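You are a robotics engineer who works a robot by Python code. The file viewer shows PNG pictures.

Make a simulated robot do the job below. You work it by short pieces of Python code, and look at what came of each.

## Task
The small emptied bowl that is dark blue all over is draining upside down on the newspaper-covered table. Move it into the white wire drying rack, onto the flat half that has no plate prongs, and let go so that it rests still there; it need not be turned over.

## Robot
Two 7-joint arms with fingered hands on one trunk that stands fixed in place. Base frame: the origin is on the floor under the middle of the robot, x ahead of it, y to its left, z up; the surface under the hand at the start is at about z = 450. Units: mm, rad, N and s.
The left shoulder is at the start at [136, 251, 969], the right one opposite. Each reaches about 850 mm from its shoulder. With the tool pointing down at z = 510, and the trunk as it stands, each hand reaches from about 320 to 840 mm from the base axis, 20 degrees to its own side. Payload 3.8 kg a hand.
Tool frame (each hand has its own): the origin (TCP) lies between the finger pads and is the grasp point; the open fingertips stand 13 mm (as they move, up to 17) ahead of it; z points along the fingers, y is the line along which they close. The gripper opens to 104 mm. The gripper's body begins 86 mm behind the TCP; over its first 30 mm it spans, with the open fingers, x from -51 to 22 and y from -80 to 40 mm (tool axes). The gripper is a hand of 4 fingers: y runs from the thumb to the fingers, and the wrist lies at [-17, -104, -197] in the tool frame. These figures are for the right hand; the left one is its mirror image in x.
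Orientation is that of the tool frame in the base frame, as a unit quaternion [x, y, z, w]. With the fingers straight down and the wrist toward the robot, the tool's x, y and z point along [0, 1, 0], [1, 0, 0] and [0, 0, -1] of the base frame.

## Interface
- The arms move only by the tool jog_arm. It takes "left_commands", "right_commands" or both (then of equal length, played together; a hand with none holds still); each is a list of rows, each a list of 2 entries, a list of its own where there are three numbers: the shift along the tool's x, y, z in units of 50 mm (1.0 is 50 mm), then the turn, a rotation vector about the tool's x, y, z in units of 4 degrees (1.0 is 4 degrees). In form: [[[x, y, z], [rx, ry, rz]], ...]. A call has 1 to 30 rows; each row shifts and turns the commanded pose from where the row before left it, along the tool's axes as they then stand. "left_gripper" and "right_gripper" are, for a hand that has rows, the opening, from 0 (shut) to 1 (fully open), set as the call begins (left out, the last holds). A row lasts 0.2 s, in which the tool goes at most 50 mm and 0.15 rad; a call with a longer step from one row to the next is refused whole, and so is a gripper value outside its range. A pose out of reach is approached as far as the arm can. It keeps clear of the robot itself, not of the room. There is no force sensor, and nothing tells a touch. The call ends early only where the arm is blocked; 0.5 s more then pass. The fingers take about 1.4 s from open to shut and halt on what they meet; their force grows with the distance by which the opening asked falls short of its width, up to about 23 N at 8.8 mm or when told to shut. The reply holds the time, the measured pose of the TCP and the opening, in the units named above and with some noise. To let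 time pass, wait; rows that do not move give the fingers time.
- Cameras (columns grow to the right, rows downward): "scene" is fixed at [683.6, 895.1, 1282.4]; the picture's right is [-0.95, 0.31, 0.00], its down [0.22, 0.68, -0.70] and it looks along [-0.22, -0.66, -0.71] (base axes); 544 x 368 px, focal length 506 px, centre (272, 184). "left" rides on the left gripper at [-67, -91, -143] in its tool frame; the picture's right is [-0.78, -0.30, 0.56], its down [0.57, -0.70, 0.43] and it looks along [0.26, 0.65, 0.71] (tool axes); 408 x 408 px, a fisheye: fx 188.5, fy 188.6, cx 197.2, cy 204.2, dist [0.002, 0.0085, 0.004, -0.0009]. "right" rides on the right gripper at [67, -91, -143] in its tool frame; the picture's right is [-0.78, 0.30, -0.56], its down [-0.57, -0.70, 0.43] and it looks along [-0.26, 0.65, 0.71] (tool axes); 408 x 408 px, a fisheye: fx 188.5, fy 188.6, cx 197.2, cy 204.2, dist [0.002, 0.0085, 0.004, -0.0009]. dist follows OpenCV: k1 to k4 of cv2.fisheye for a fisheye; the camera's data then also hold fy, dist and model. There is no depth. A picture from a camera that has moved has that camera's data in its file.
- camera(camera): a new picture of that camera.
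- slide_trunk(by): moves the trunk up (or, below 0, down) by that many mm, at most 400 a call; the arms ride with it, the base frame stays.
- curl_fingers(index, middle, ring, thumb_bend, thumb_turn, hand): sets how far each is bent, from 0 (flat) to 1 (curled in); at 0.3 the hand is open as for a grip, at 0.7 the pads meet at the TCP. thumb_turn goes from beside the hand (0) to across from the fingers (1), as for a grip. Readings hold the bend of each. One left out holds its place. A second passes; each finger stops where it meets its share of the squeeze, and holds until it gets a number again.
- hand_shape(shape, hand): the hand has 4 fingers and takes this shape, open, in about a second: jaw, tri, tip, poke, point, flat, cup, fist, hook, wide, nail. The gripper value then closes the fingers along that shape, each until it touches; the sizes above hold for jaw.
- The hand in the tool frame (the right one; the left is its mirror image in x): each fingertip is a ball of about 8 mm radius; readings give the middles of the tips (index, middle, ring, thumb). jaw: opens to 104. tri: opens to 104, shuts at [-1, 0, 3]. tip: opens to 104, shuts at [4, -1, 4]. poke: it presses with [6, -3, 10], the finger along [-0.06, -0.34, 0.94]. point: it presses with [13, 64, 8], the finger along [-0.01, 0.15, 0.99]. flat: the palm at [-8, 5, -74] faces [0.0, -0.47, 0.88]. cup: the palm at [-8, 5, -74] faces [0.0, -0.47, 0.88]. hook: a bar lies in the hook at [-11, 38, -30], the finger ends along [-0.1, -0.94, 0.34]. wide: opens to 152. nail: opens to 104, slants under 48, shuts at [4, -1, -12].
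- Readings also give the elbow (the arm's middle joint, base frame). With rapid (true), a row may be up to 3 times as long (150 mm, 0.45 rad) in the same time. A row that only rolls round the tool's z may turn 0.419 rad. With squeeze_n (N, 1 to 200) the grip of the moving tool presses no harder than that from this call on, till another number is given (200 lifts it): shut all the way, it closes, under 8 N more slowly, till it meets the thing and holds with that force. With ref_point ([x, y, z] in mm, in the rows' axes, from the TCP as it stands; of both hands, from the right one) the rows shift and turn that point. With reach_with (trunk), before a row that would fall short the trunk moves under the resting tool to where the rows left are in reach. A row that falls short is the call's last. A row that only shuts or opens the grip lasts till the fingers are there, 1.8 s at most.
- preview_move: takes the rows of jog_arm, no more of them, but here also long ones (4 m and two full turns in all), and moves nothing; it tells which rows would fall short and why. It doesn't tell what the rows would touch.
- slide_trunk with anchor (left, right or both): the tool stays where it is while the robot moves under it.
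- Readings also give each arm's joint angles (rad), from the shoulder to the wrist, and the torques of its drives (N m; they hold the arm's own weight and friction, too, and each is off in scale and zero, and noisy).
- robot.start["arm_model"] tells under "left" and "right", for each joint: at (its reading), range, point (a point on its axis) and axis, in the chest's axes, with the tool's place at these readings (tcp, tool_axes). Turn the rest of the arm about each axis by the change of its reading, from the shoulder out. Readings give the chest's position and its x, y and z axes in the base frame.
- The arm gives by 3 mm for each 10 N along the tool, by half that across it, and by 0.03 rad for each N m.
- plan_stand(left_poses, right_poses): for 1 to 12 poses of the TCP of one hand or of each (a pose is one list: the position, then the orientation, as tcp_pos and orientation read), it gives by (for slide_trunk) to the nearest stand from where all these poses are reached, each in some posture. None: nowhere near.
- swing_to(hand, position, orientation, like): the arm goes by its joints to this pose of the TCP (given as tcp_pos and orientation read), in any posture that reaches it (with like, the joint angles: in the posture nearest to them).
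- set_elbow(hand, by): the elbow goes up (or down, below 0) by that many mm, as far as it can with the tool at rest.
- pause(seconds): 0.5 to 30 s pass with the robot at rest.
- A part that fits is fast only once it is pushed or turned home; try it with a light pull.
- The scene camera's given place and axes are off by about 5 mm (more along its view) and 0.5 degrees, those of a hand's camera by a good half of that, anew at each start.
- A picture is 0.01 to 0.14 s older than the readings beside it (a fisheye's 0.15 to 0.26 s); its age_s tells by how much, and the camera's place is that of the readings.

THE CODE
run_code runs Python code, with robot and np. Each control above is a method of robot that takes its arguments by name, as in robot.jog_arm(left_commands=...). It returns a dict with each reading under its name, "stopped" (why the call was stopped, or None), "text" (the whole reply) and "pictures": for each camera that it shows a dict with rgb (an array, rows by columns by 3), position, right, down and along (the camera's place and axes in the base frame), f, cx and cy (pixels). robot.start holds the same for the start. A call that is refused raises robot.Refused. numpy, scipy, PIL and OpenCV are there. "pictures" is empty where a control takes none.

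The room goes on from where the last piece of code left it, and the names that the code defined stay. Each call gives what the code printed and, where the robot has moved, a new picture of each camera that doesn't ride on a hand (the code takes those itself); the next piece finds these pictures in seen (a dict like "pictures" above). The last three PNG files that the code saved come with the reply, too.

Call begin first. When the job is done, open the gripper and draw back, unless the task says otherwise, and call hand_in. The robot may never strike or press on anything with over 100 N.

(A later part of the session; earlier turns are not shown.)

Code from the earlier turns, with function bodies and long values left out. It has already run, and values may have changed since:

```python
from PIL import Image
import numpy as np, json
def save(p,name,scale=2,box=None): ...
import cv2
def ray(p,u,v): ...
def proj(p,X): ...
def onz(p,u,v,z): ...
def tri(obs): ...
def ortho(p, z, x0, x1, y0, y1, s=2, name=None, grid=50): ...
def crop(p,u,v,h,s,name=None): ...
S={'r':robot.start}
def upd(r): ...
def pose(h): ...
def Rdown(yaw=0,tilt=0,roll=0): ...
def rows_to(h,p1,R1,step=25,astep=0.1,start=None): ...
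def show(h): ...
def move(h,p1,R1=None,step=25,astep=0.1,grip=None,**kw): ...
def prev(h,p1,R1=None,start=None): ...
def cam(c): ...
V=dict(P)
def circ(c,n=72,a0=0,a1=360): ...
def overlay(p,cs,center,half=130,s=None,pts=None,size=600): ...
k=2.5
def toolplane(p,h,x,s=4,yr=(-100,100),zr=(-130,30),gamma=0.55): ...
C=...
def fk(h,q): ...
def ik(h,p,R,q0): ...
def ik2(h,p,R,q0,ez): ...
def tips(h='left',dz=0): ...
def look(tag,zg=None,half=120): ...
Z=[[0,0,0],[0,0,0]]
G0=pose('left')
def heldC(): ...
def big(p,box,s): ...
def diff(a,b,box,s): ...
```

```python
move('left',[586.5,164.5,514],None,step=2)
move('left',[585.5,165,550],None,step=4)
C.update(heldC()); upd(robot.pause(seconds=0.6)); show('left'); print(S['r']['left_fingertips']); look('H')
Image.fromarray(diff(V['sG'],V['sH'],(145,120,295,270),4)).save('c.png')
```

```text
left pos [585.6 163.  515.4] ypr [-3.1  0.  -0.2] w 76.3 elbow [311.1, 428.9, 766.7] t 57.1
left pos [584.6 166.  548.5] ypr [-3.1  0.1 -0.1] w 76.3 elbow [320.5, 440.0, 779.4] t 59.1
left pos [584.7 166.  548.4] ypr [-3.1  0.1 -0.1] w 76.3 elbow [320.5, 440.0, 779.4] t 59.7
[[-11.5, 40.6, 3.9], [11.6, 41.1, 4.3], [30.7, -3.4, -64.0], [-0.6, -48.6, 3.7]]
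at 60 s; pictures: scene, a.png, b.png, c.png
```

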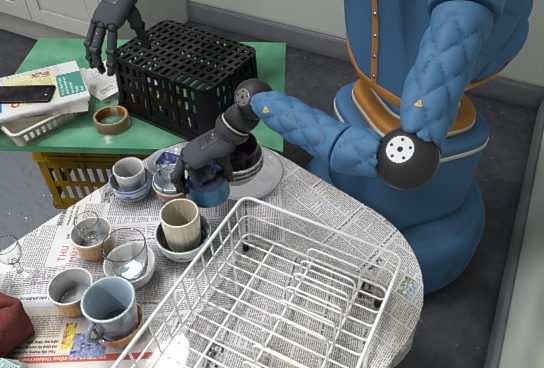

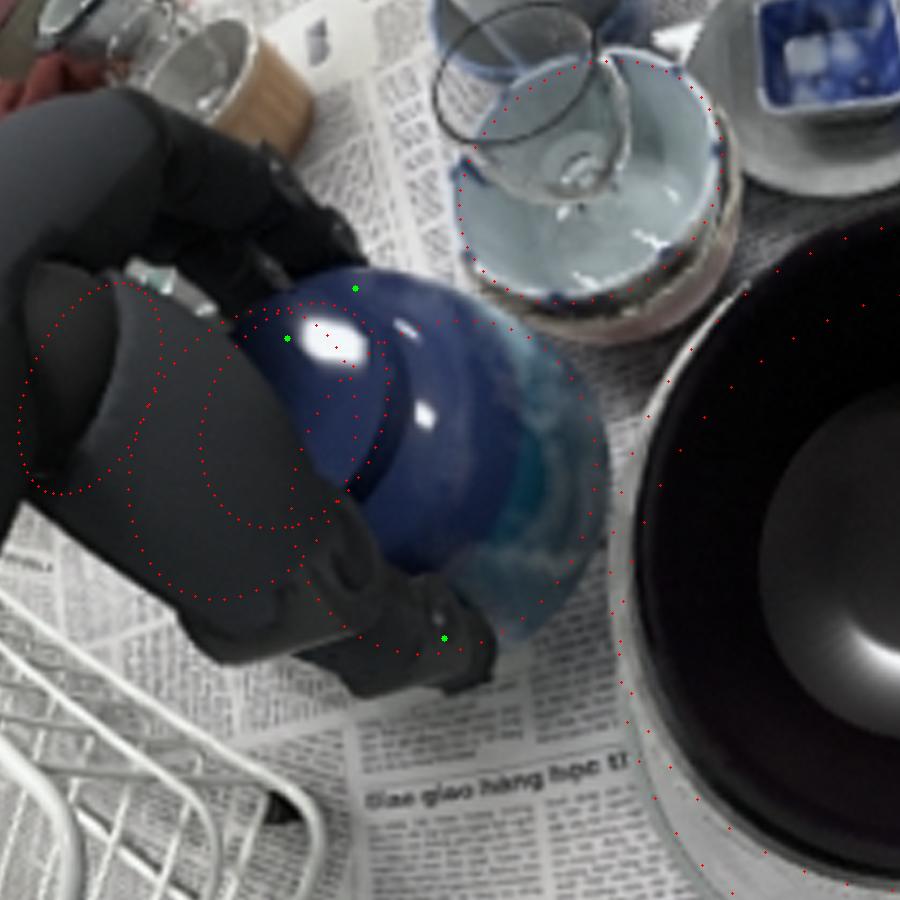

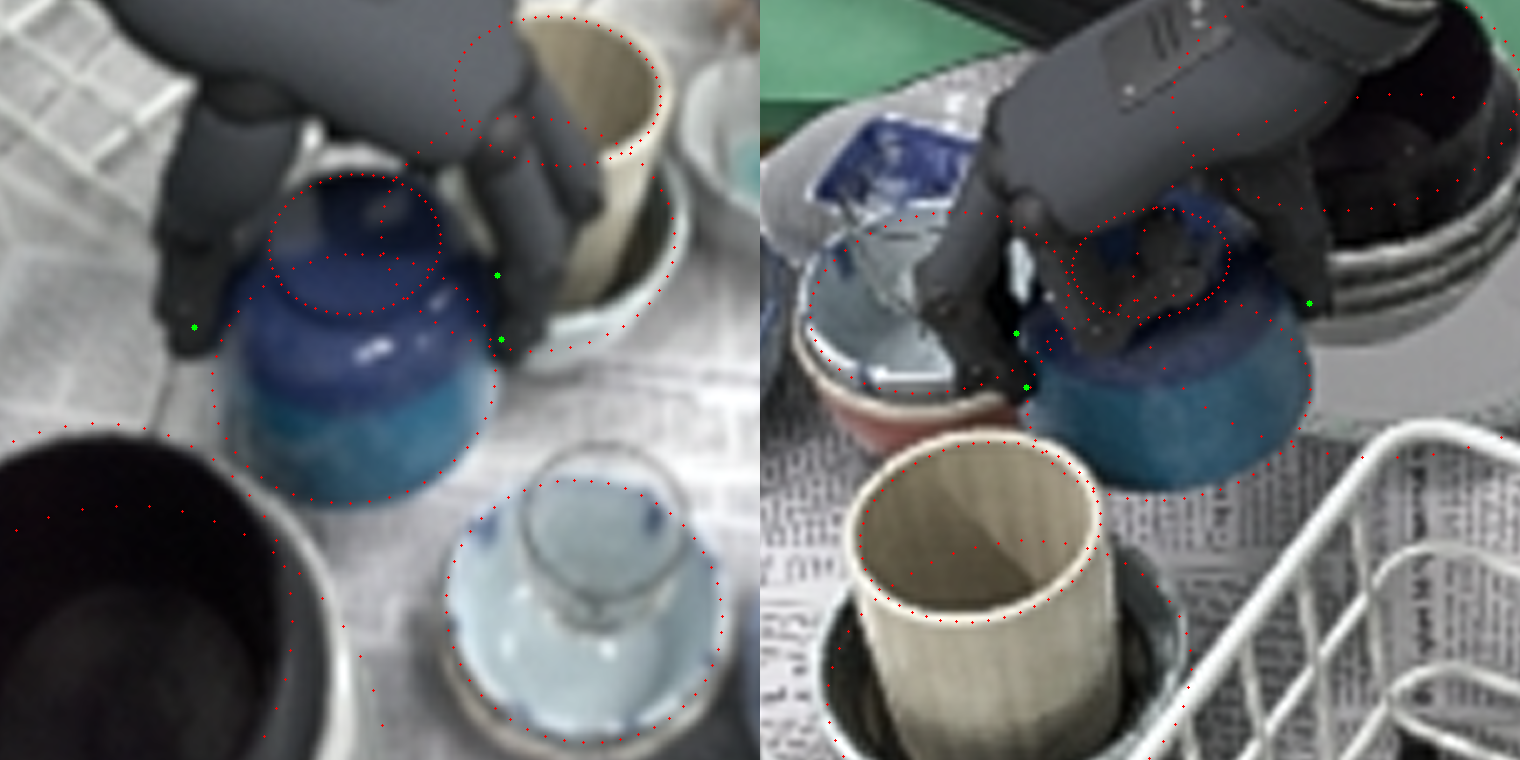

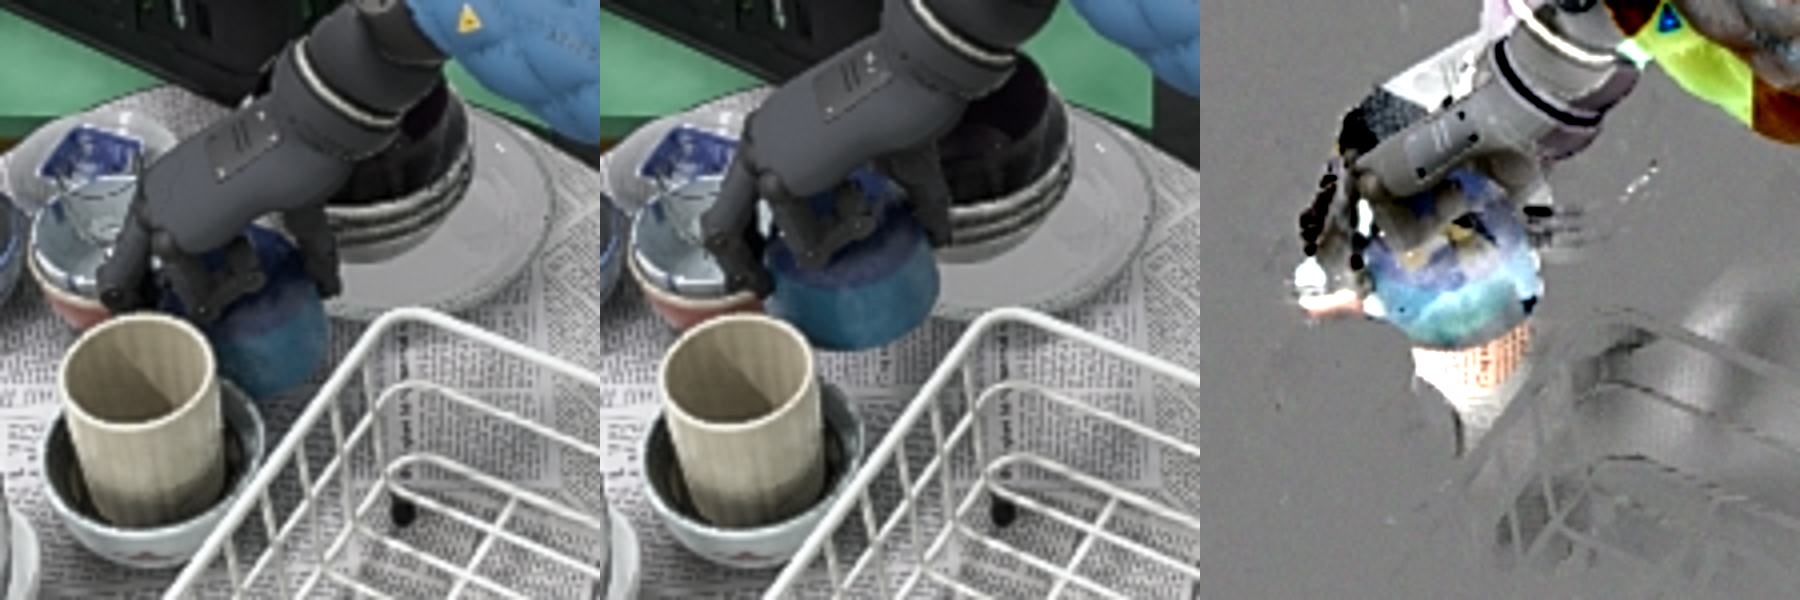

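```python
move('left',[586,166,655],None,step=8)
T1=np.array([598,433,655.])
rows=rows_to('left',T1,Rdown(44),40)+rows_to('left',[598,433,500],Rdown(44),30,start=(T1,Rdown(44)))
t=robot.preview_move(left_commands=rows)['text'];print(t)
if 'every row' in t and S['r']['left_grip_width']>74:
    move('left',T1,Rdown(44),step=11,astep=0.04)
    upd(robot.pause(seconds=0.6)); show('left'); print(S['r']['left_joint angles'],S['r']['left_fingertips'])
    V['lI']=cam('left');V['sI']=cam('scene');save(V['lI'],'a.png',2.5)
    ortho(V['lI'],470,400,850,230,650,2,'b.png')
```

```text
left pos [587.9 164.8 655.7] ypr [-3.1  0.  -0.2] w 76.3 elbow [343.0, 450.2, 817.6] t 63.0
every row is in reach
left fingertips at the last pose, as now bent (base frame): [[636.0, 455.0, 496.0], [620.0, 471.0, 496.0], [574.0, 453.0, 564.0], [563.0, 400.0, 497.0]]
left pos [598.2 434.5 655.5] ypr [43.6 -0.1 -0. ] w 76.3 elbow [254.7, 537.0, 868.6] t 68.5
left pos [598.  434.2 655.3] ypr [43.3 -0.2  0.1] w 76.3 elbow [252.4, 534.1, 866.1] t 69.1
[1.07, 1.152, -0.922, 1.918, 0.597, -1.47, 1.461] [[-9.9, 41.2, 4.2], [11.6, 41.1, 4.3], [30.7, -3.4, -64.0], [-0.6, -48.6, 3.7]]
at 69 s; pictures: scene, a.png, b.png
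```

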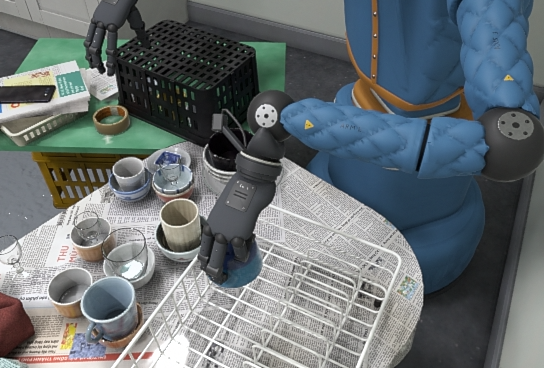

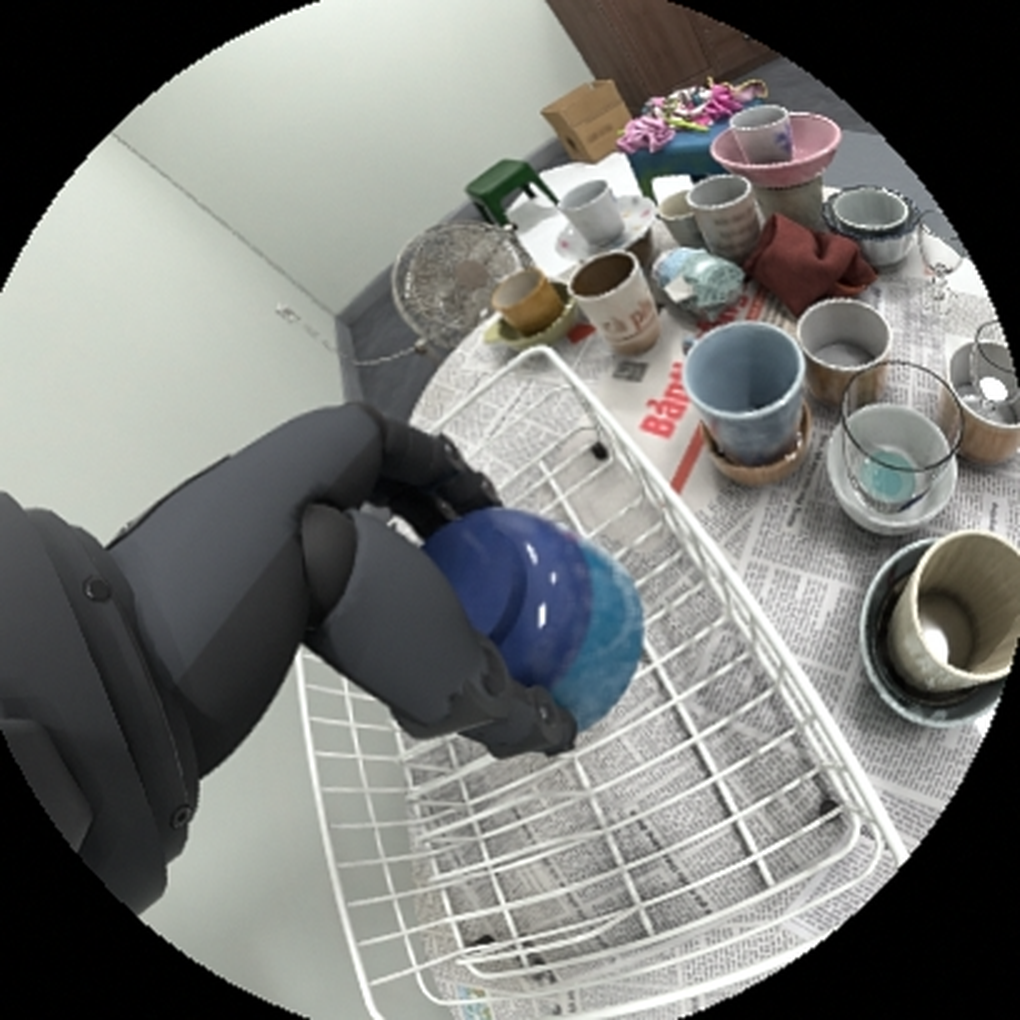

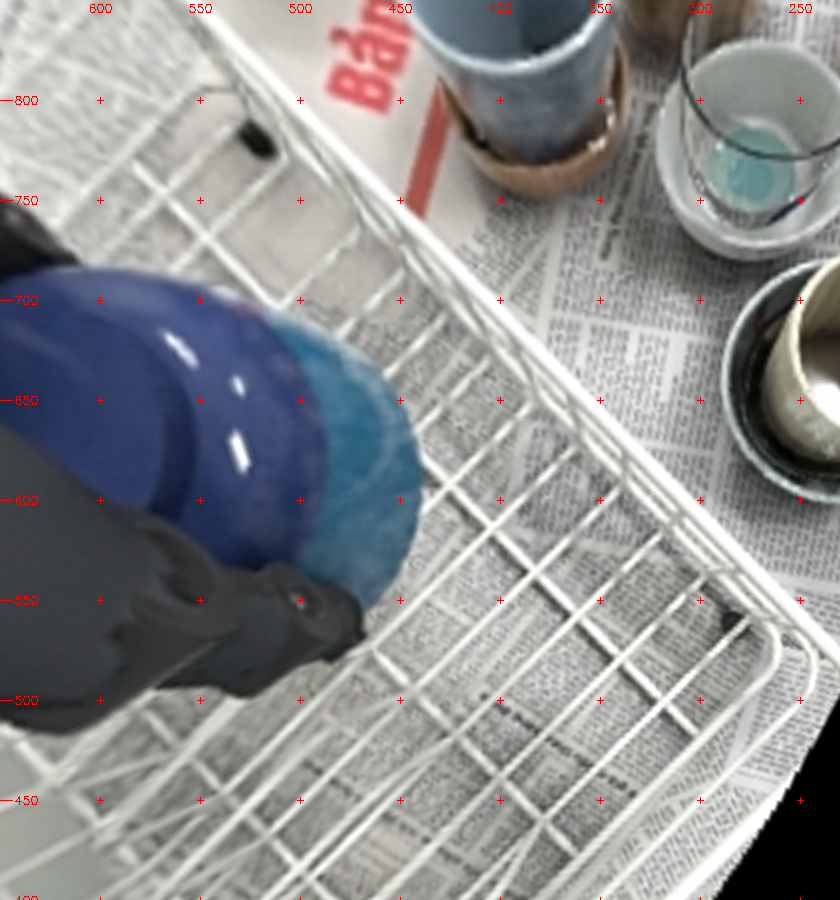

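```python
# rack-frame ortho views
ua=np.radians(44);U=np.array([np.cos(ua),np.sin(ua),0]);N=np.array([-np.sin(ua),np.cos(ua),0])
def rortho(p,z,u0=590,u1=830,n0=-200,n1=0,s=2.5,grid=True):
    us=u1-np.arange(int((u1-u0)*s))/s; ns=n1-np.arange(int((n1-n0)*s))/s
    A,B=np.meshgrid(us,ns,indexing='ij');X=A[...,None]*U+B[...,None]*N+[0,0,z]
    uv=proj(p,X).astype(np.float32); im=np.ascontiguousarray(cv2.remap(p['rgb'],uv[...,0],uv[...,1],cv2.INTER_CUBIC))
    if grid:
        for u in range(600,u1,20):
            cv2.putText(im,str(u),(2,int((u1-u)*s)+4),0,0.4,(255,0,0),1)
            for n in range(n0,n1,20): cv2.drawMarker(im,(int((n1-n)*s),int((u1-u)*s)),(255,0,0),cv2.MARKER_CROSS,4,1)
        for n in range(n0,n1,40): cv2.putText(im,str(n),(int((n1-n)*s)-15,12),0,0.4,(255,0,0),1)
    return im
Image.fromarray(np.vstack([np.hstack([rortho(V[n],470) for n in g]) for g in (['scene','left','l2'],['lI','r3','lA'])])).save('a.png')
t,R=pose('left')
def heldc(dx,dy,dz,r): return list(t+R.apply([dx,dy,dz]))+[r]
cs=[heldc(-0.5,-3.5,35,43),heldc(-0.5,-3.5,-23,23.5)]
Image.fromarray(np.hstack([overlay(V['lI'],cs,t,half=70,size=700),overlay(V['sI'],cs,t,half=70,size=700)])).save('b.png')
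```

```text
at 69 s; pictures: a.png, b.png
```

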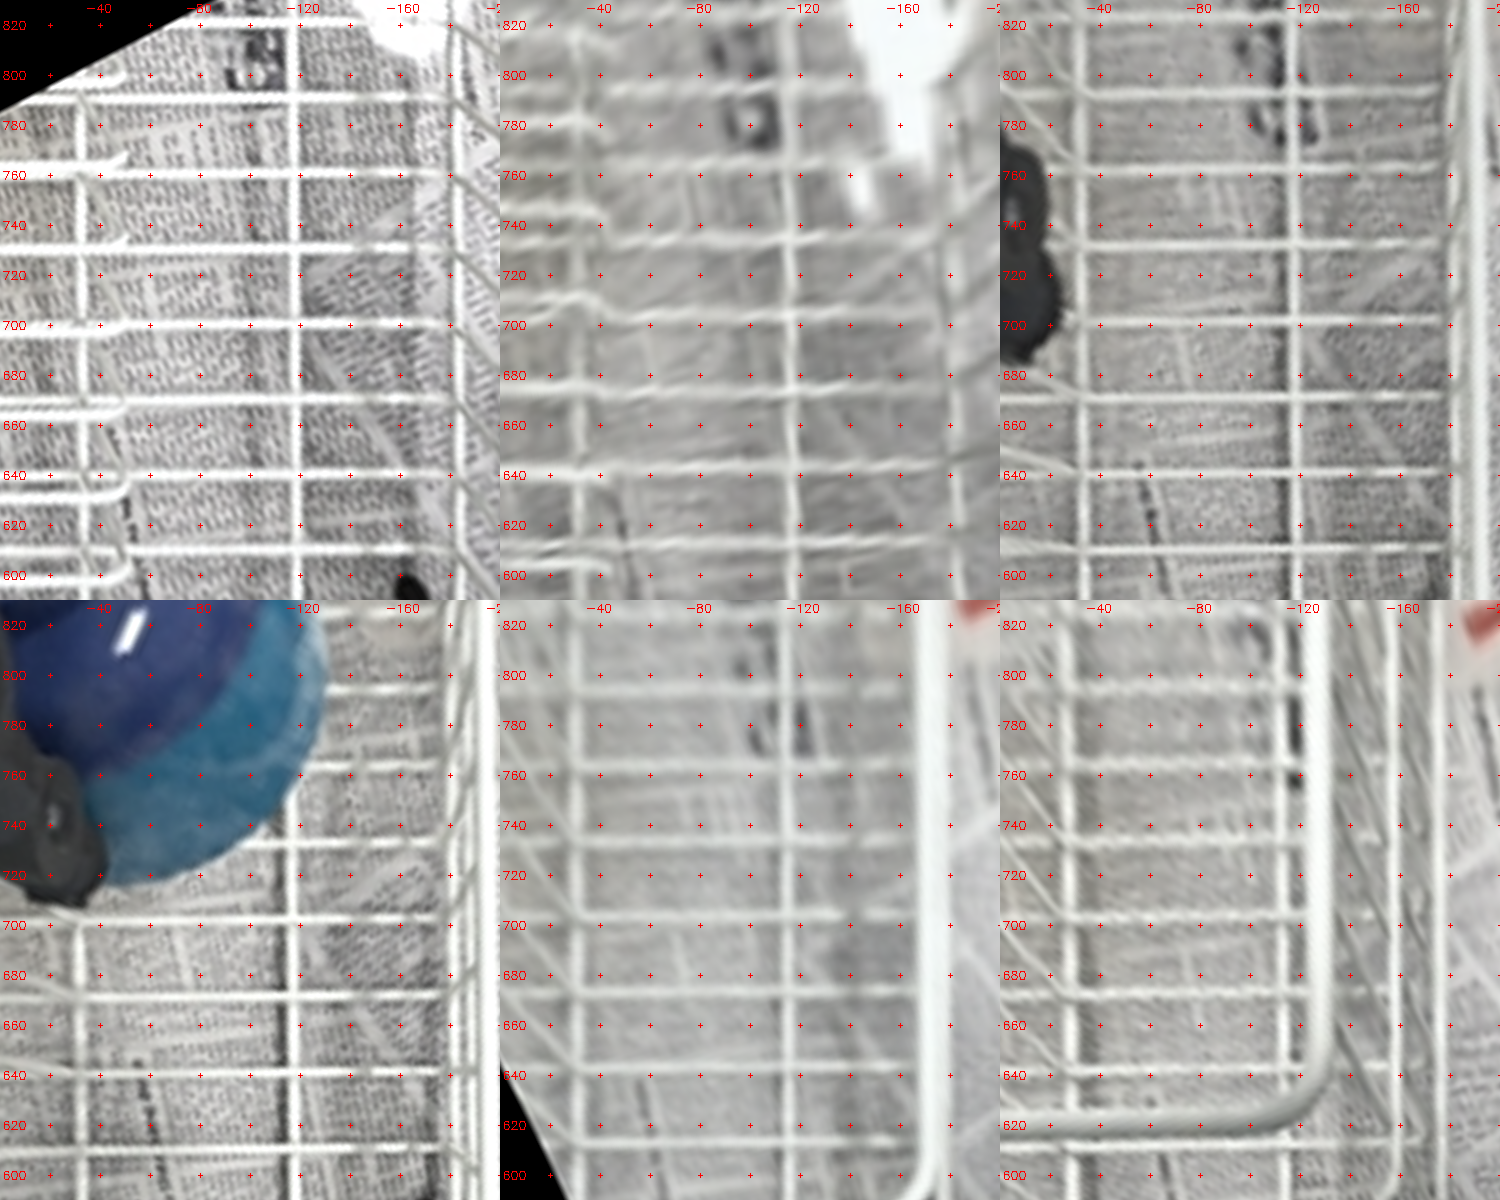

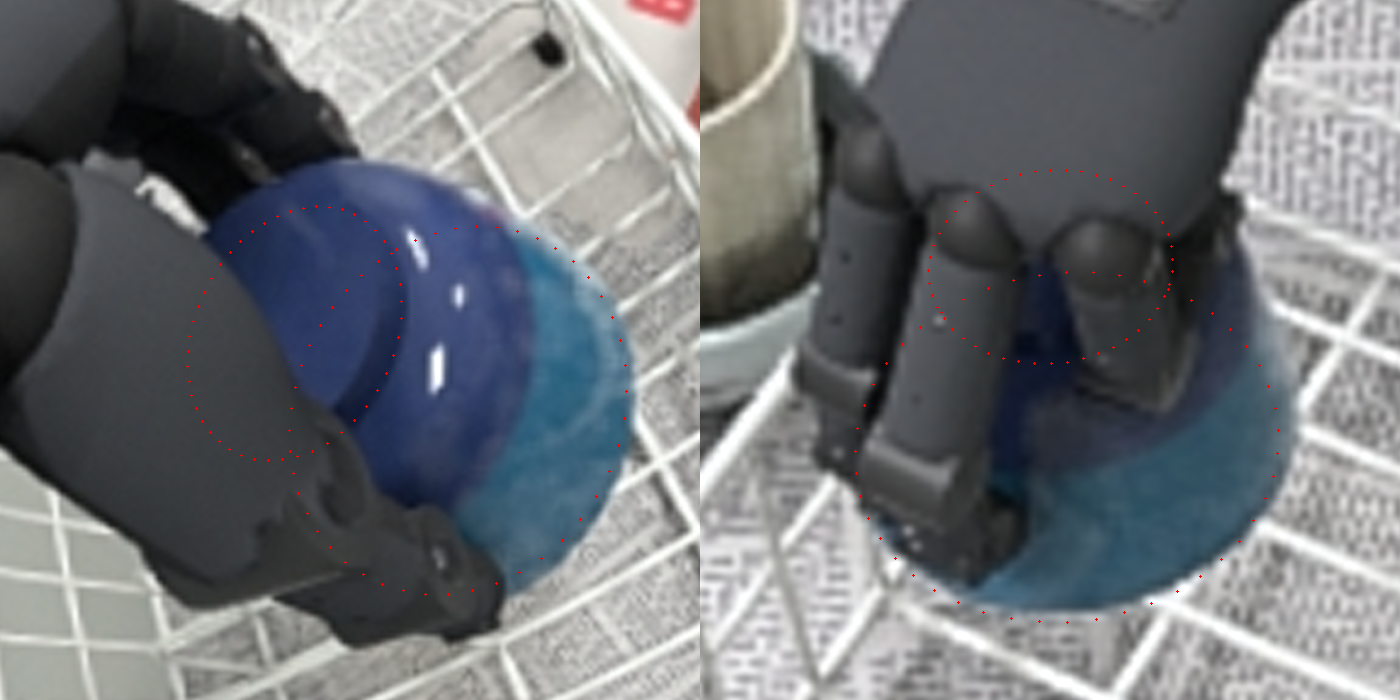

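```python
PT=735.5*U-106*N
move('left',[PT[0],PT[1],570],Rdown(44),step=10)
move('left',[PT[0],PT[1],521],Rdown(44),step=6)
upd(robot.pause(seconds=0.6)); show('left'); print(S['r']['left_joint torques'],S['r']['left_fingertips'])
V['lJ']=cam('left');V['sJ']=cam('scene');save(V['lJ'],'a.png',2.5);save(V['sJ'],'b.png',4,(130,130,430,368))
```

```text
left pos [601.4 433.7 569. ] ypr [44.5  0.2 -0.1] w 76.3 elbow [256.2, 521.2, 832.6] t 71.4
left pos [602.4 436.6 522. ] ypr [43.8 -0.1  0.2] w 76.3 elbow [262.0, 508.5, 814.9] t 73.7
left pos [602.3 436.7 522.2] ypr [43.9 -0.2  0.2] w 76.1 elbow [262.0, 508.5, 814.9] t 74.3
[11.95, 9.04, 7.82, 2.34, -0.89, 0.12, 0.06] [[-9.9, 40.6, 4.0], [11.6, 41.1, 4.3], [30.7, -3.4, -64.0], [-0.8, -50.9, 2.2]]
at 74 s; pictures: scene, a.png, b.png
```

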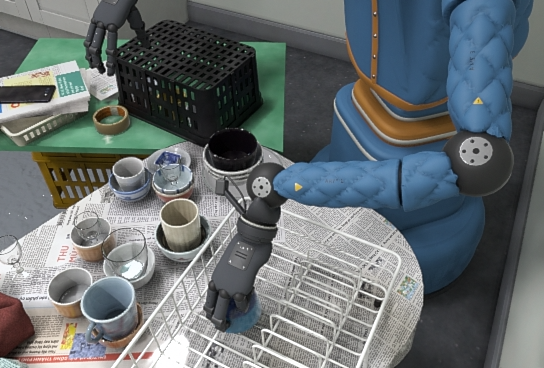

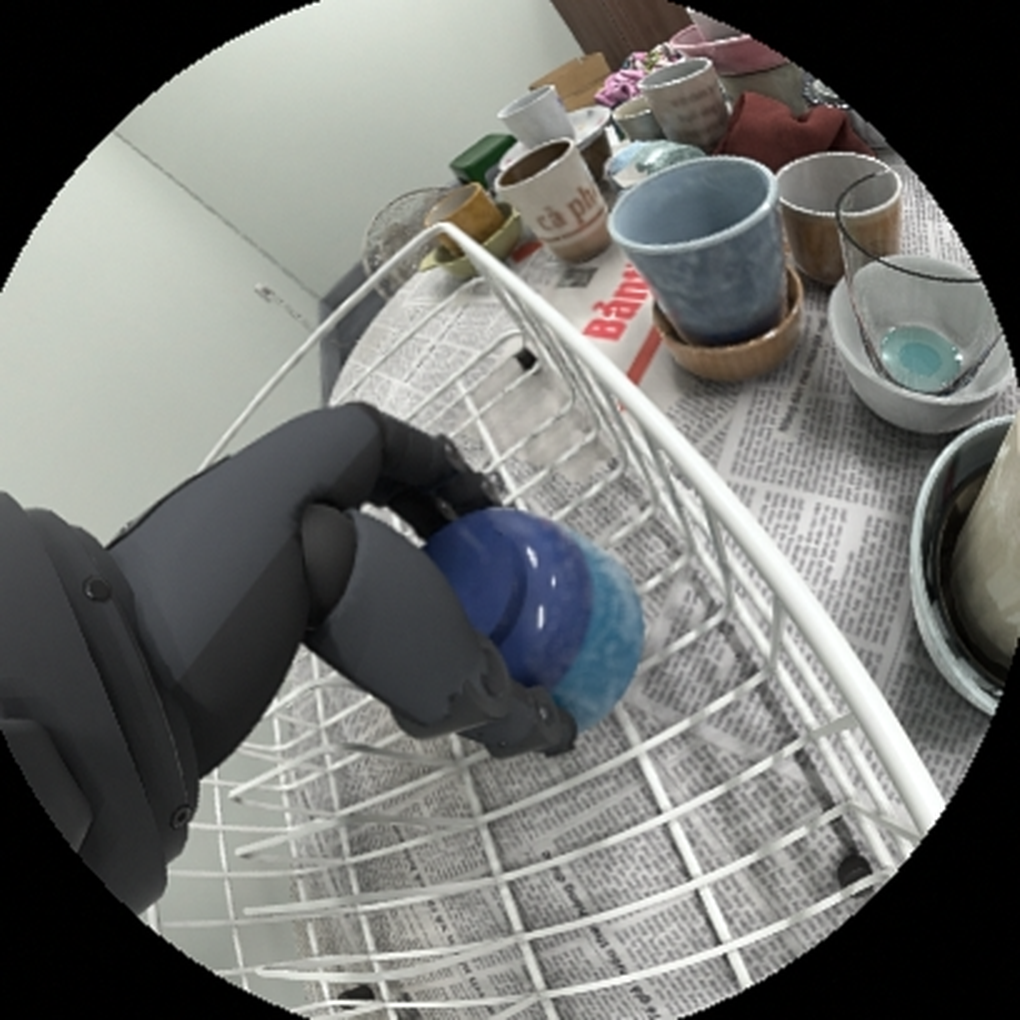

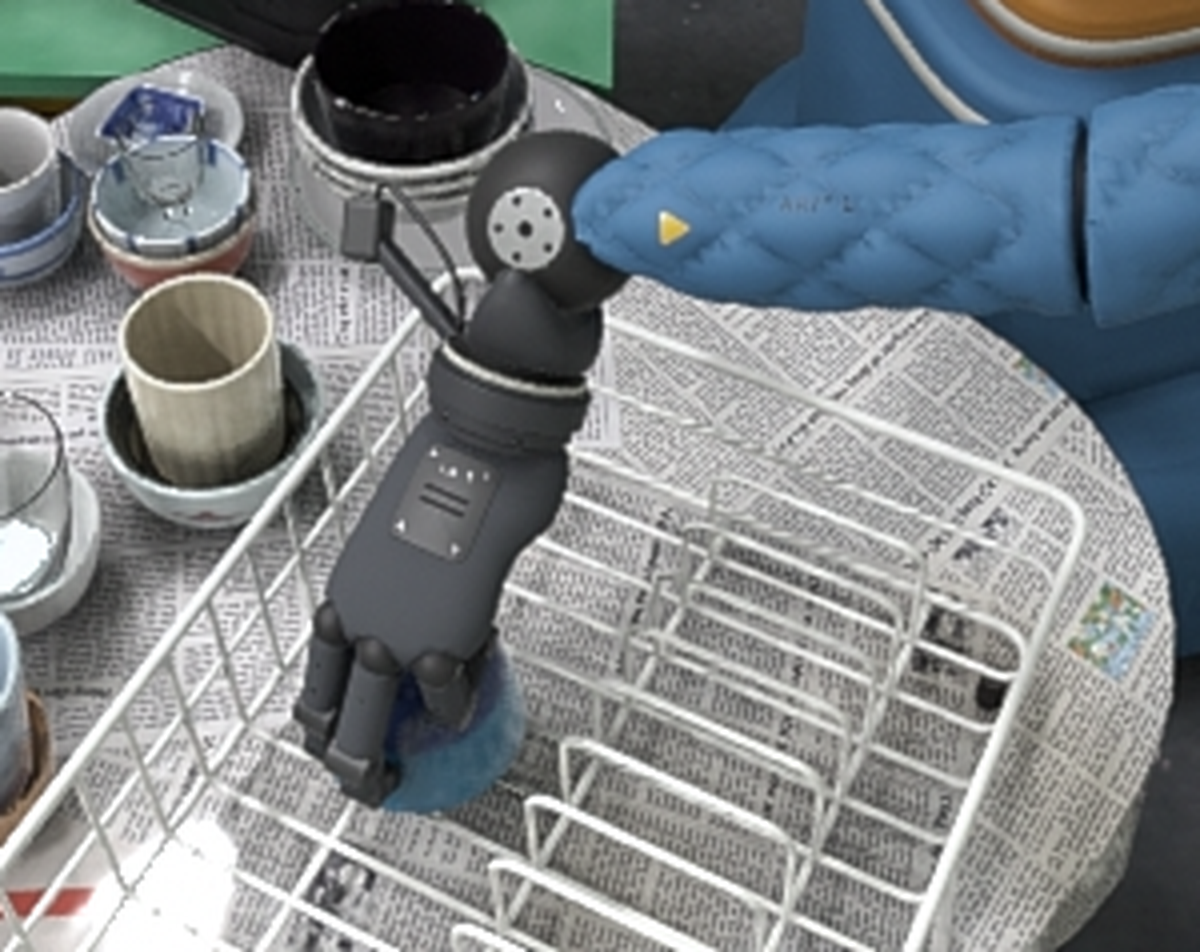

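```python
def prof(p,z,u0,u1,n0,n1):
    im=rortho(p,z,u0,u1,n0,n1,s=4,grid=False).mean(2); return u1-np.arange(im.shape[0])/4, im.mean(1)
from scipy.signal import find_peaks
for z in (468,472,476):
    for n in ('lI','lJ'):
        us,pr=prof(V[n],z,595,830,-165,-156); pk,_=find_peaks(pr,distance=70,prominence=12); print(z,n,us[pk])
def bowlshift(a,b):
    A=a['rgb'].astype(np.float32);B=b['rgb'].astype(np.float32)
    f=lambda I:np.clip((I[200:300,165:265,2]-I[200:300,165:265,0]-15)/20,0,1)
    out=[]
    for I in (A,B):
        m=f(I);yy,xx=np.mgrid[:100,:100];out.append(np.array([(m*xx).sum(),(m*yy).sum()])/m.sum())
    return (out[1]-out[0]).round(2)
def down(dz):
    upd(robot.jog_arm(left_commands=[[[0,0,dz/2/50],[0,0,0]]]*2)); upd(robot.pause(seconds=0.5))
    p=cam('left'); r=S['r']; print(r['left_tcp_pos'],r['left_grip_width'],r['left_joint torques'],bowlshift(V['lJ'],p),r['left_fingertips'][3]); return p
for dz in (5,3,2): p=down(dz)
```

```text
468 lI [826.5  795.75 765.25 734.   703.25 672.5  641.75 611.25]
468 lJ [798.5  767.25 736.   704.5  673.5  642.5  611.  ]
472 lI [824.25 793.75 763.75 732.75 702.5  672.   641.75 611.5 ]
472 lJ [826.5  795.5  764.75 734.   703.25 673.   642.5  611.75]
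476 lI [822.   792.   762.25 731.75 701.75 671.75 641.75 612.  ]
476 lJ [822.75 792.5  762.25 732.25 702.   672.5  642.5  612.5 ]
[603.4, 436.2, 516.7] 76.1 [12.25, 8.41, 7.74, 2.34, -0.89, 0.12, 0.06] [-0.07 -0.29] [-0.8, -50.9, 2.2]
[602.9, 436.7, 513.8] 76.1 [11.94, 8.59, 7.62, 2.43, -0.89, 0.13, 0.05] [-0.11 -0.17] [-0.8, -50.9, 2.2]
[602.9, 435.5, 512.3] 76.1 [11.95, 8.54, 7.64, 2.45, -0.89, 0.11, 0.06] [-0.19 -0.07] [-0.8, -50.9, 2.2]
at 78 s; pictures: scene
```

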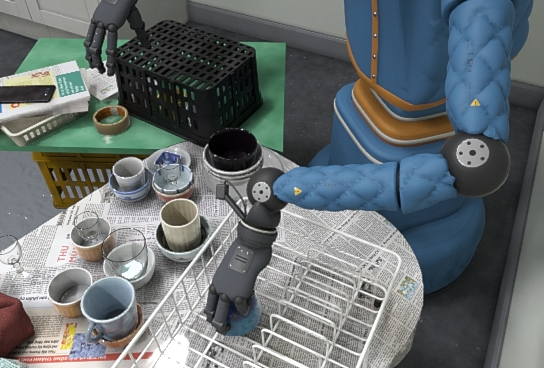

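```python
base=np.array(S['r']['left_joint torques'])
for i in range(5):
    p=down(1.5); d=np.array(S['r']['left_joint torques'])-base
    if abs(d[4])>0.12 or abs(d[5])>0.15 or abs(d[3])>0.7 or np.linalg.norm(bowlshift(V['lJ'],p))>0.9: print('contact',d.round(2)); break
V['lK']=p;save(p,'a.png',2.5)
```

```text
[602.7, 436.2, 511.2] 76.1 [11.67, 8.98, 7.64, 2.31, -0.9, 0.08, 0.04] [-0.24 -0.09] [-0.8, -50.9, 2.2]
[604.4, 435.3, 507.8] 76.1 [12.14, 8.48, 7.61, 2.25, -0.89, 0.09, 0.09] [-0.57  0.22] [1.5, -50.4, 2.6]
[603.8, 435.4, 505.4] 76.1 [11.31, 9.08, 7.66, 2.35, -0.85, 0.07, 0.06] [-0.33  0.18] [-0.3, -49.7, 2.8]
[603.3, 435.6, 506.5] 76.1 [11.77, 8.04, 7.52, 2.17, -0.84, 0.11, 0.07] [-0.17 -0.04] [-0.3, -49.7, 2.8]
[603.9, 436.4, 505.8] 76.0 [10.12, 7.61, 6.39, 1.89, -0.48, 0.09, 0.02] [-0.02  0.03] [-0.3, -49.7, 2.8]
contact [-1.83 -0.93 -1.25 -0.56  0.41 -0.02 -0.04]
at 86 s; pictures: scene, a.png
```

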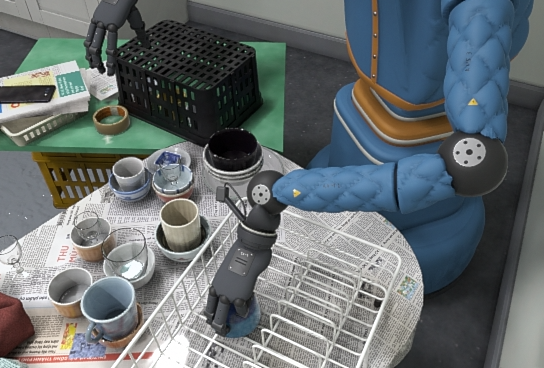

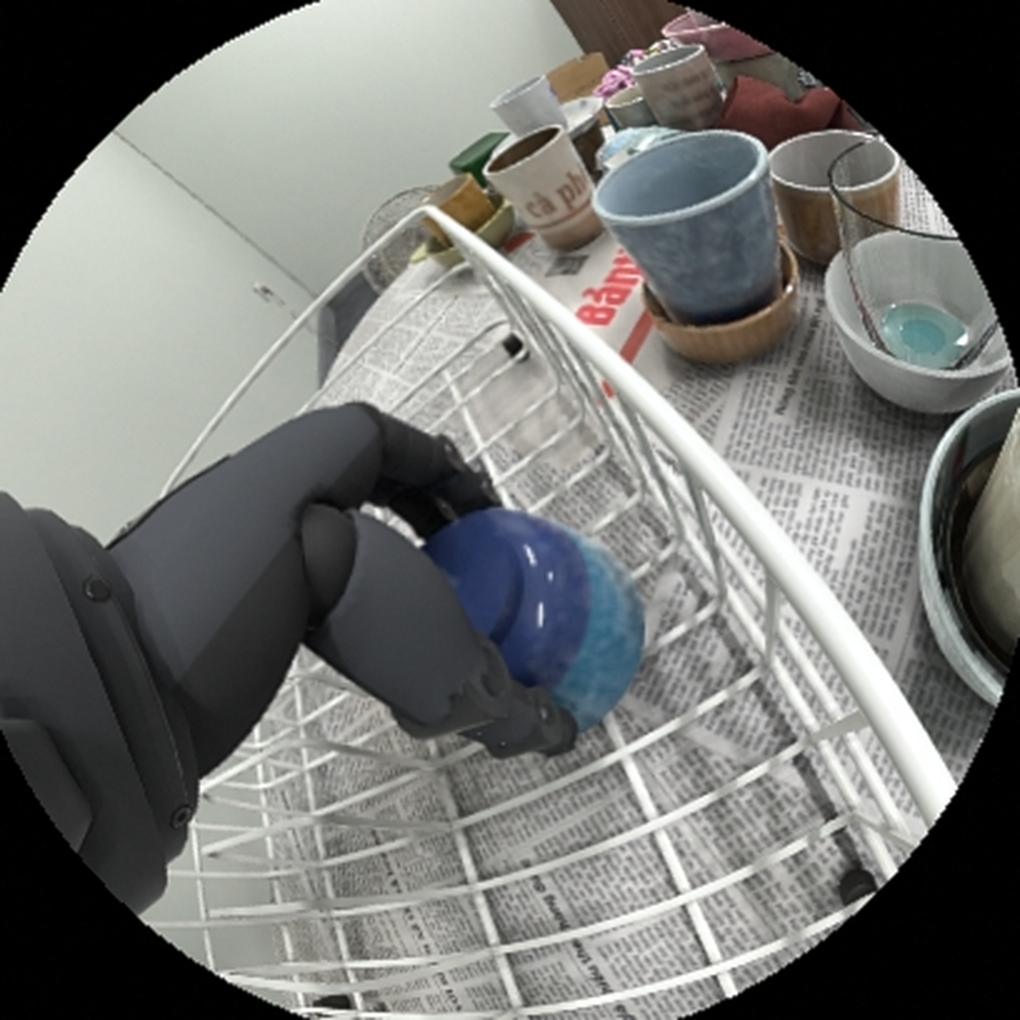

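```python
for g in (0.74,0.82,1.0):
    upd(robot.jog_arm(left_commands=[Z]*4,left_gripper=g)); show('left')
upd(robot.pause(seconds=0.6)); print(S['r']['left_fingertips'])
V['lL']=cam('left'); print(bowlshift(V['lK'],V['lL'])); save(V['lL'],'a.png',2.5)
```

```text
left pos [603.6 435.1 504.6] ypr [43.9 -0.1  0.2] w 78.2 elbow [263.3, 502.0, 810.6] t 86.8
left pos [604.6 436.2 504.6] ypr [43.9 -0.1  0.2] w 85.7 elbow [265.3, 501.9, 811.2] t 88.3
left pos [604.5 436.1 504.5] ypr [43.9 -0.   0.1] w 96.8 elbow [265.3, 501.9, 811.2] t 94.1
[[-11.5, 56.8, 4.2], [10.9, 58.7, 4.5], [30.1, -6.6, -54.0], [-0.6, -59.6, 1.4]]
[ 0.1 -1.2]
at 96 s; pictures: scene, a.png
```

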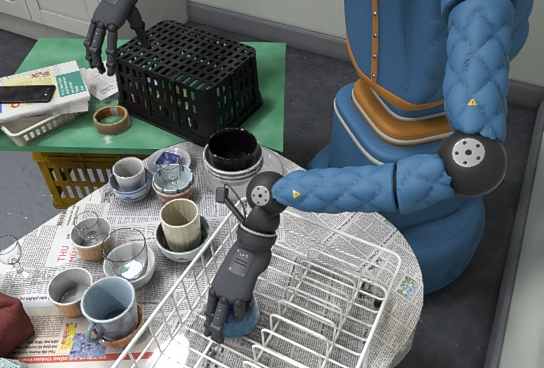

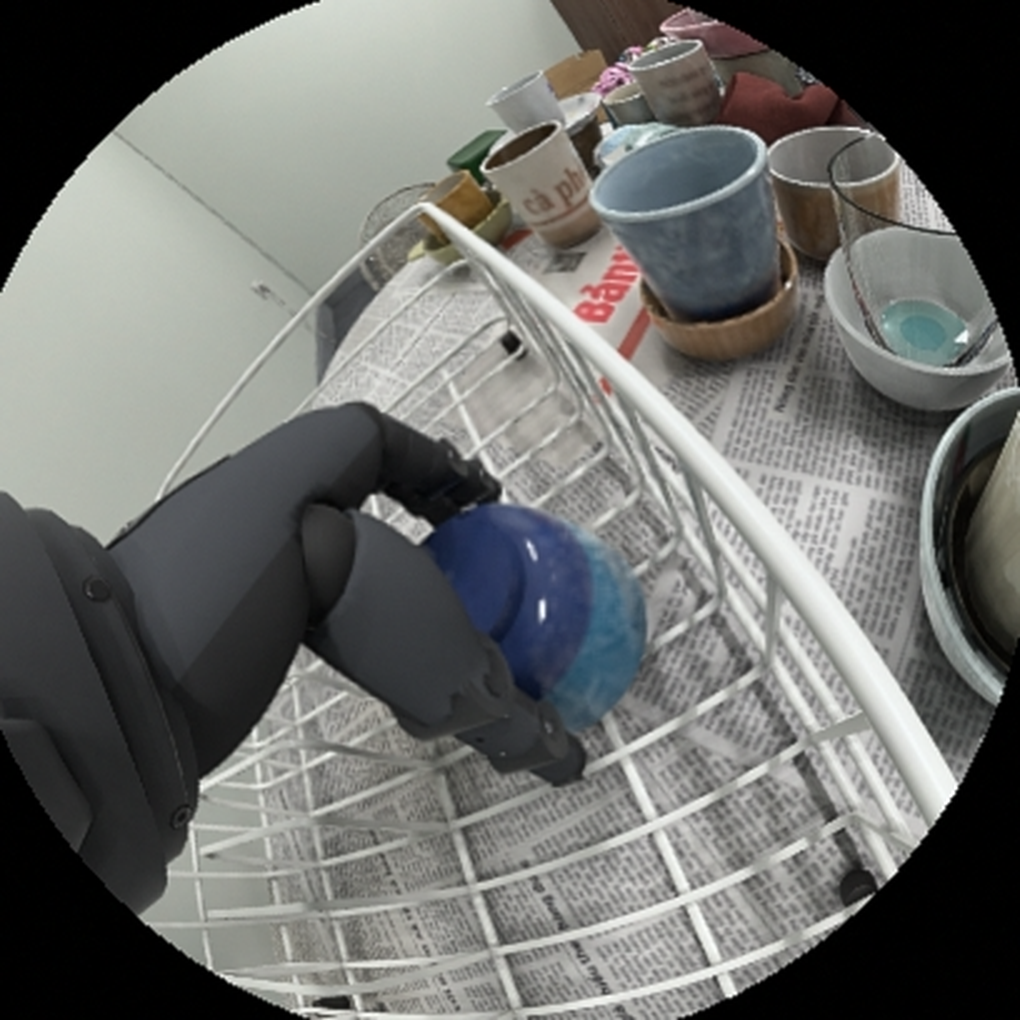

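```python
t,R=pose('left')
move('left',t+[0,0,50],None,step=5)
move('left',[t[0],t[1],720],None,step=20)
upd(robot.pause(seconds=1)); V['lM']=cam('left')
move('left',[500,400,830],Rdown(10),step=25)
upd(robot.pause(seconds=2)); V['sN']=cam('scene');V['lN']=cam('left')
save(V['lM'],'a.png',2.5);save(V['sN'],'b.png',2.5)
Image.fromarray(diff(V['scene'],V['sN'],(0,100,440,368),1)).resize((1980,402)).save('c.png')
```

```text
left pos [601.2 435.6 553.9] ypr [43.9 -0.1  0.2] w 96.8 elbow [261.2, 518.0, 827.2] t 99.9
left pos [608.  436.2 720.1] ypr [43.8  0.1  0.3] w 96.8 elbow [265.2, 532.5, 886.0] t 102.3
left pos [497.3 402.1 831. ] ypr [10.2 -0.1 -0.1] w 96.8 elbow [144.0, 571.6, 989.9] t 106.0
at 109 s; pictures: scene, a.png, b.png, c.png
```

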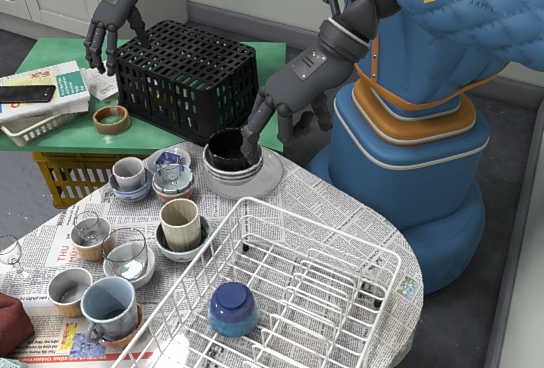

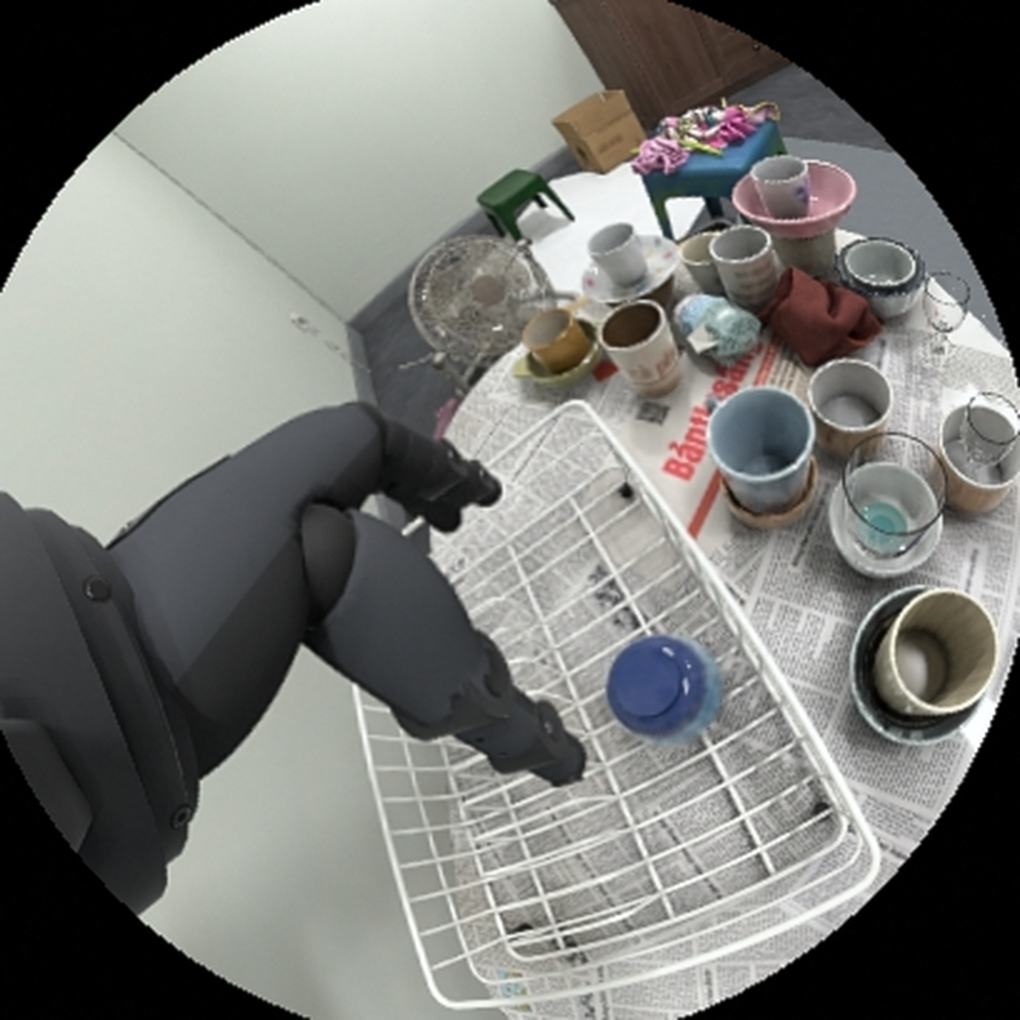

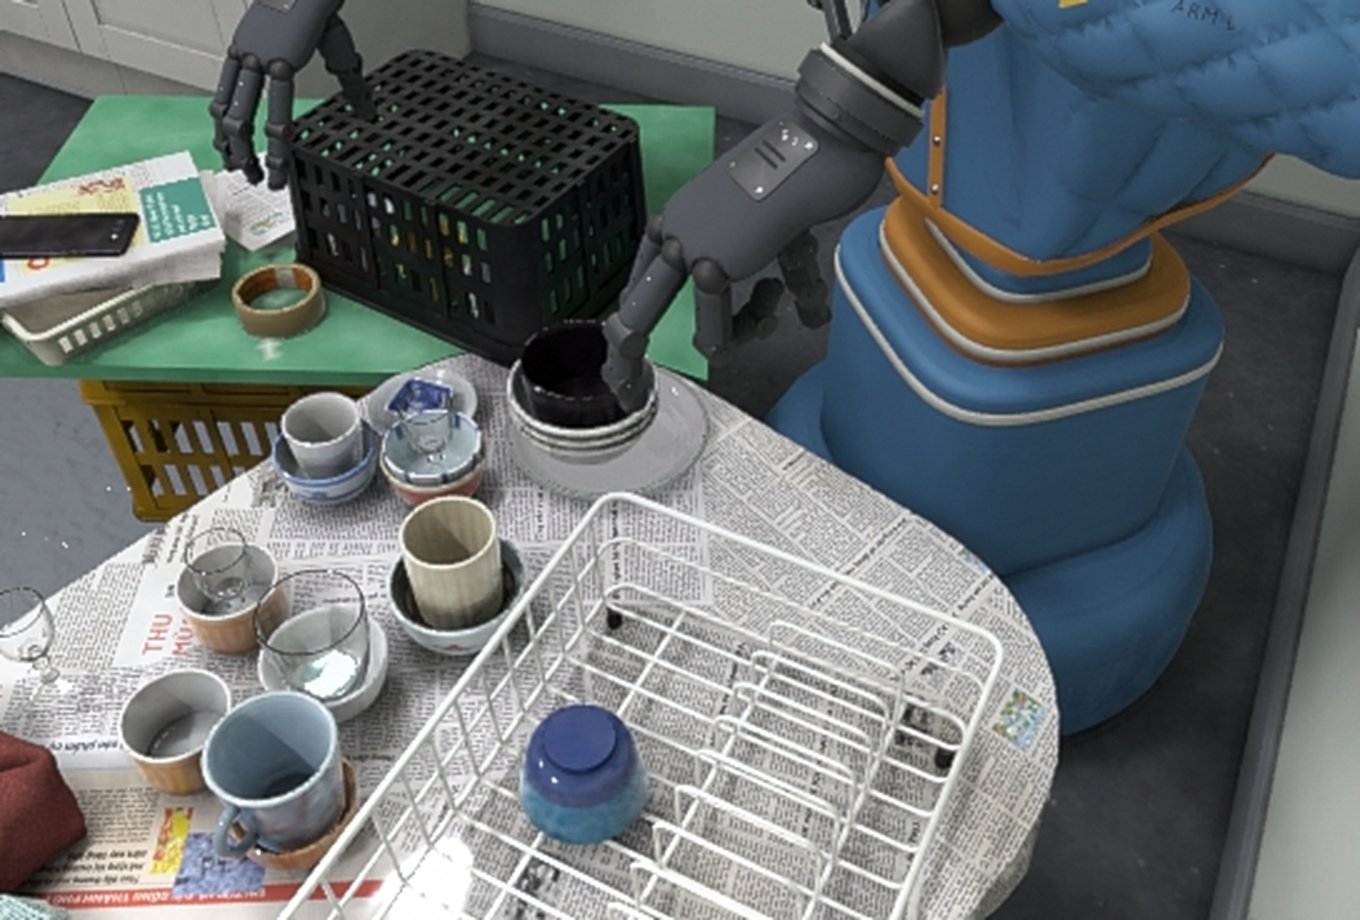

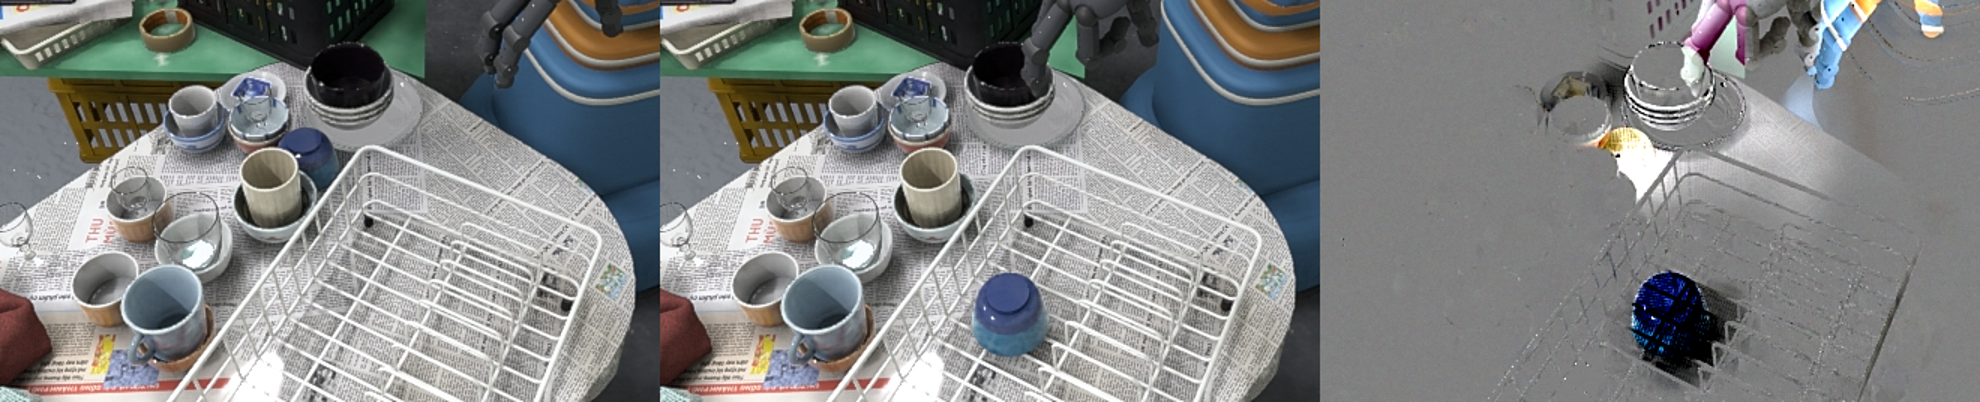

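```python
upd(robot.pause(seconds=3)); s=cam('scene')
Image.fromarray(diff(V['sN'],s,(190,265,280,355),6)).save('a.png')
X,e=tri([(s,580/k,737/k),(V['lM'],649/k,683/k)]); print(X,e,X@U,X@N)
```

```text
[601.6 428.9 533.5] [0.6, 0.6] 730.6937989735965 -109.38163530288529
at 115 s; pictures: scene, a.png
```

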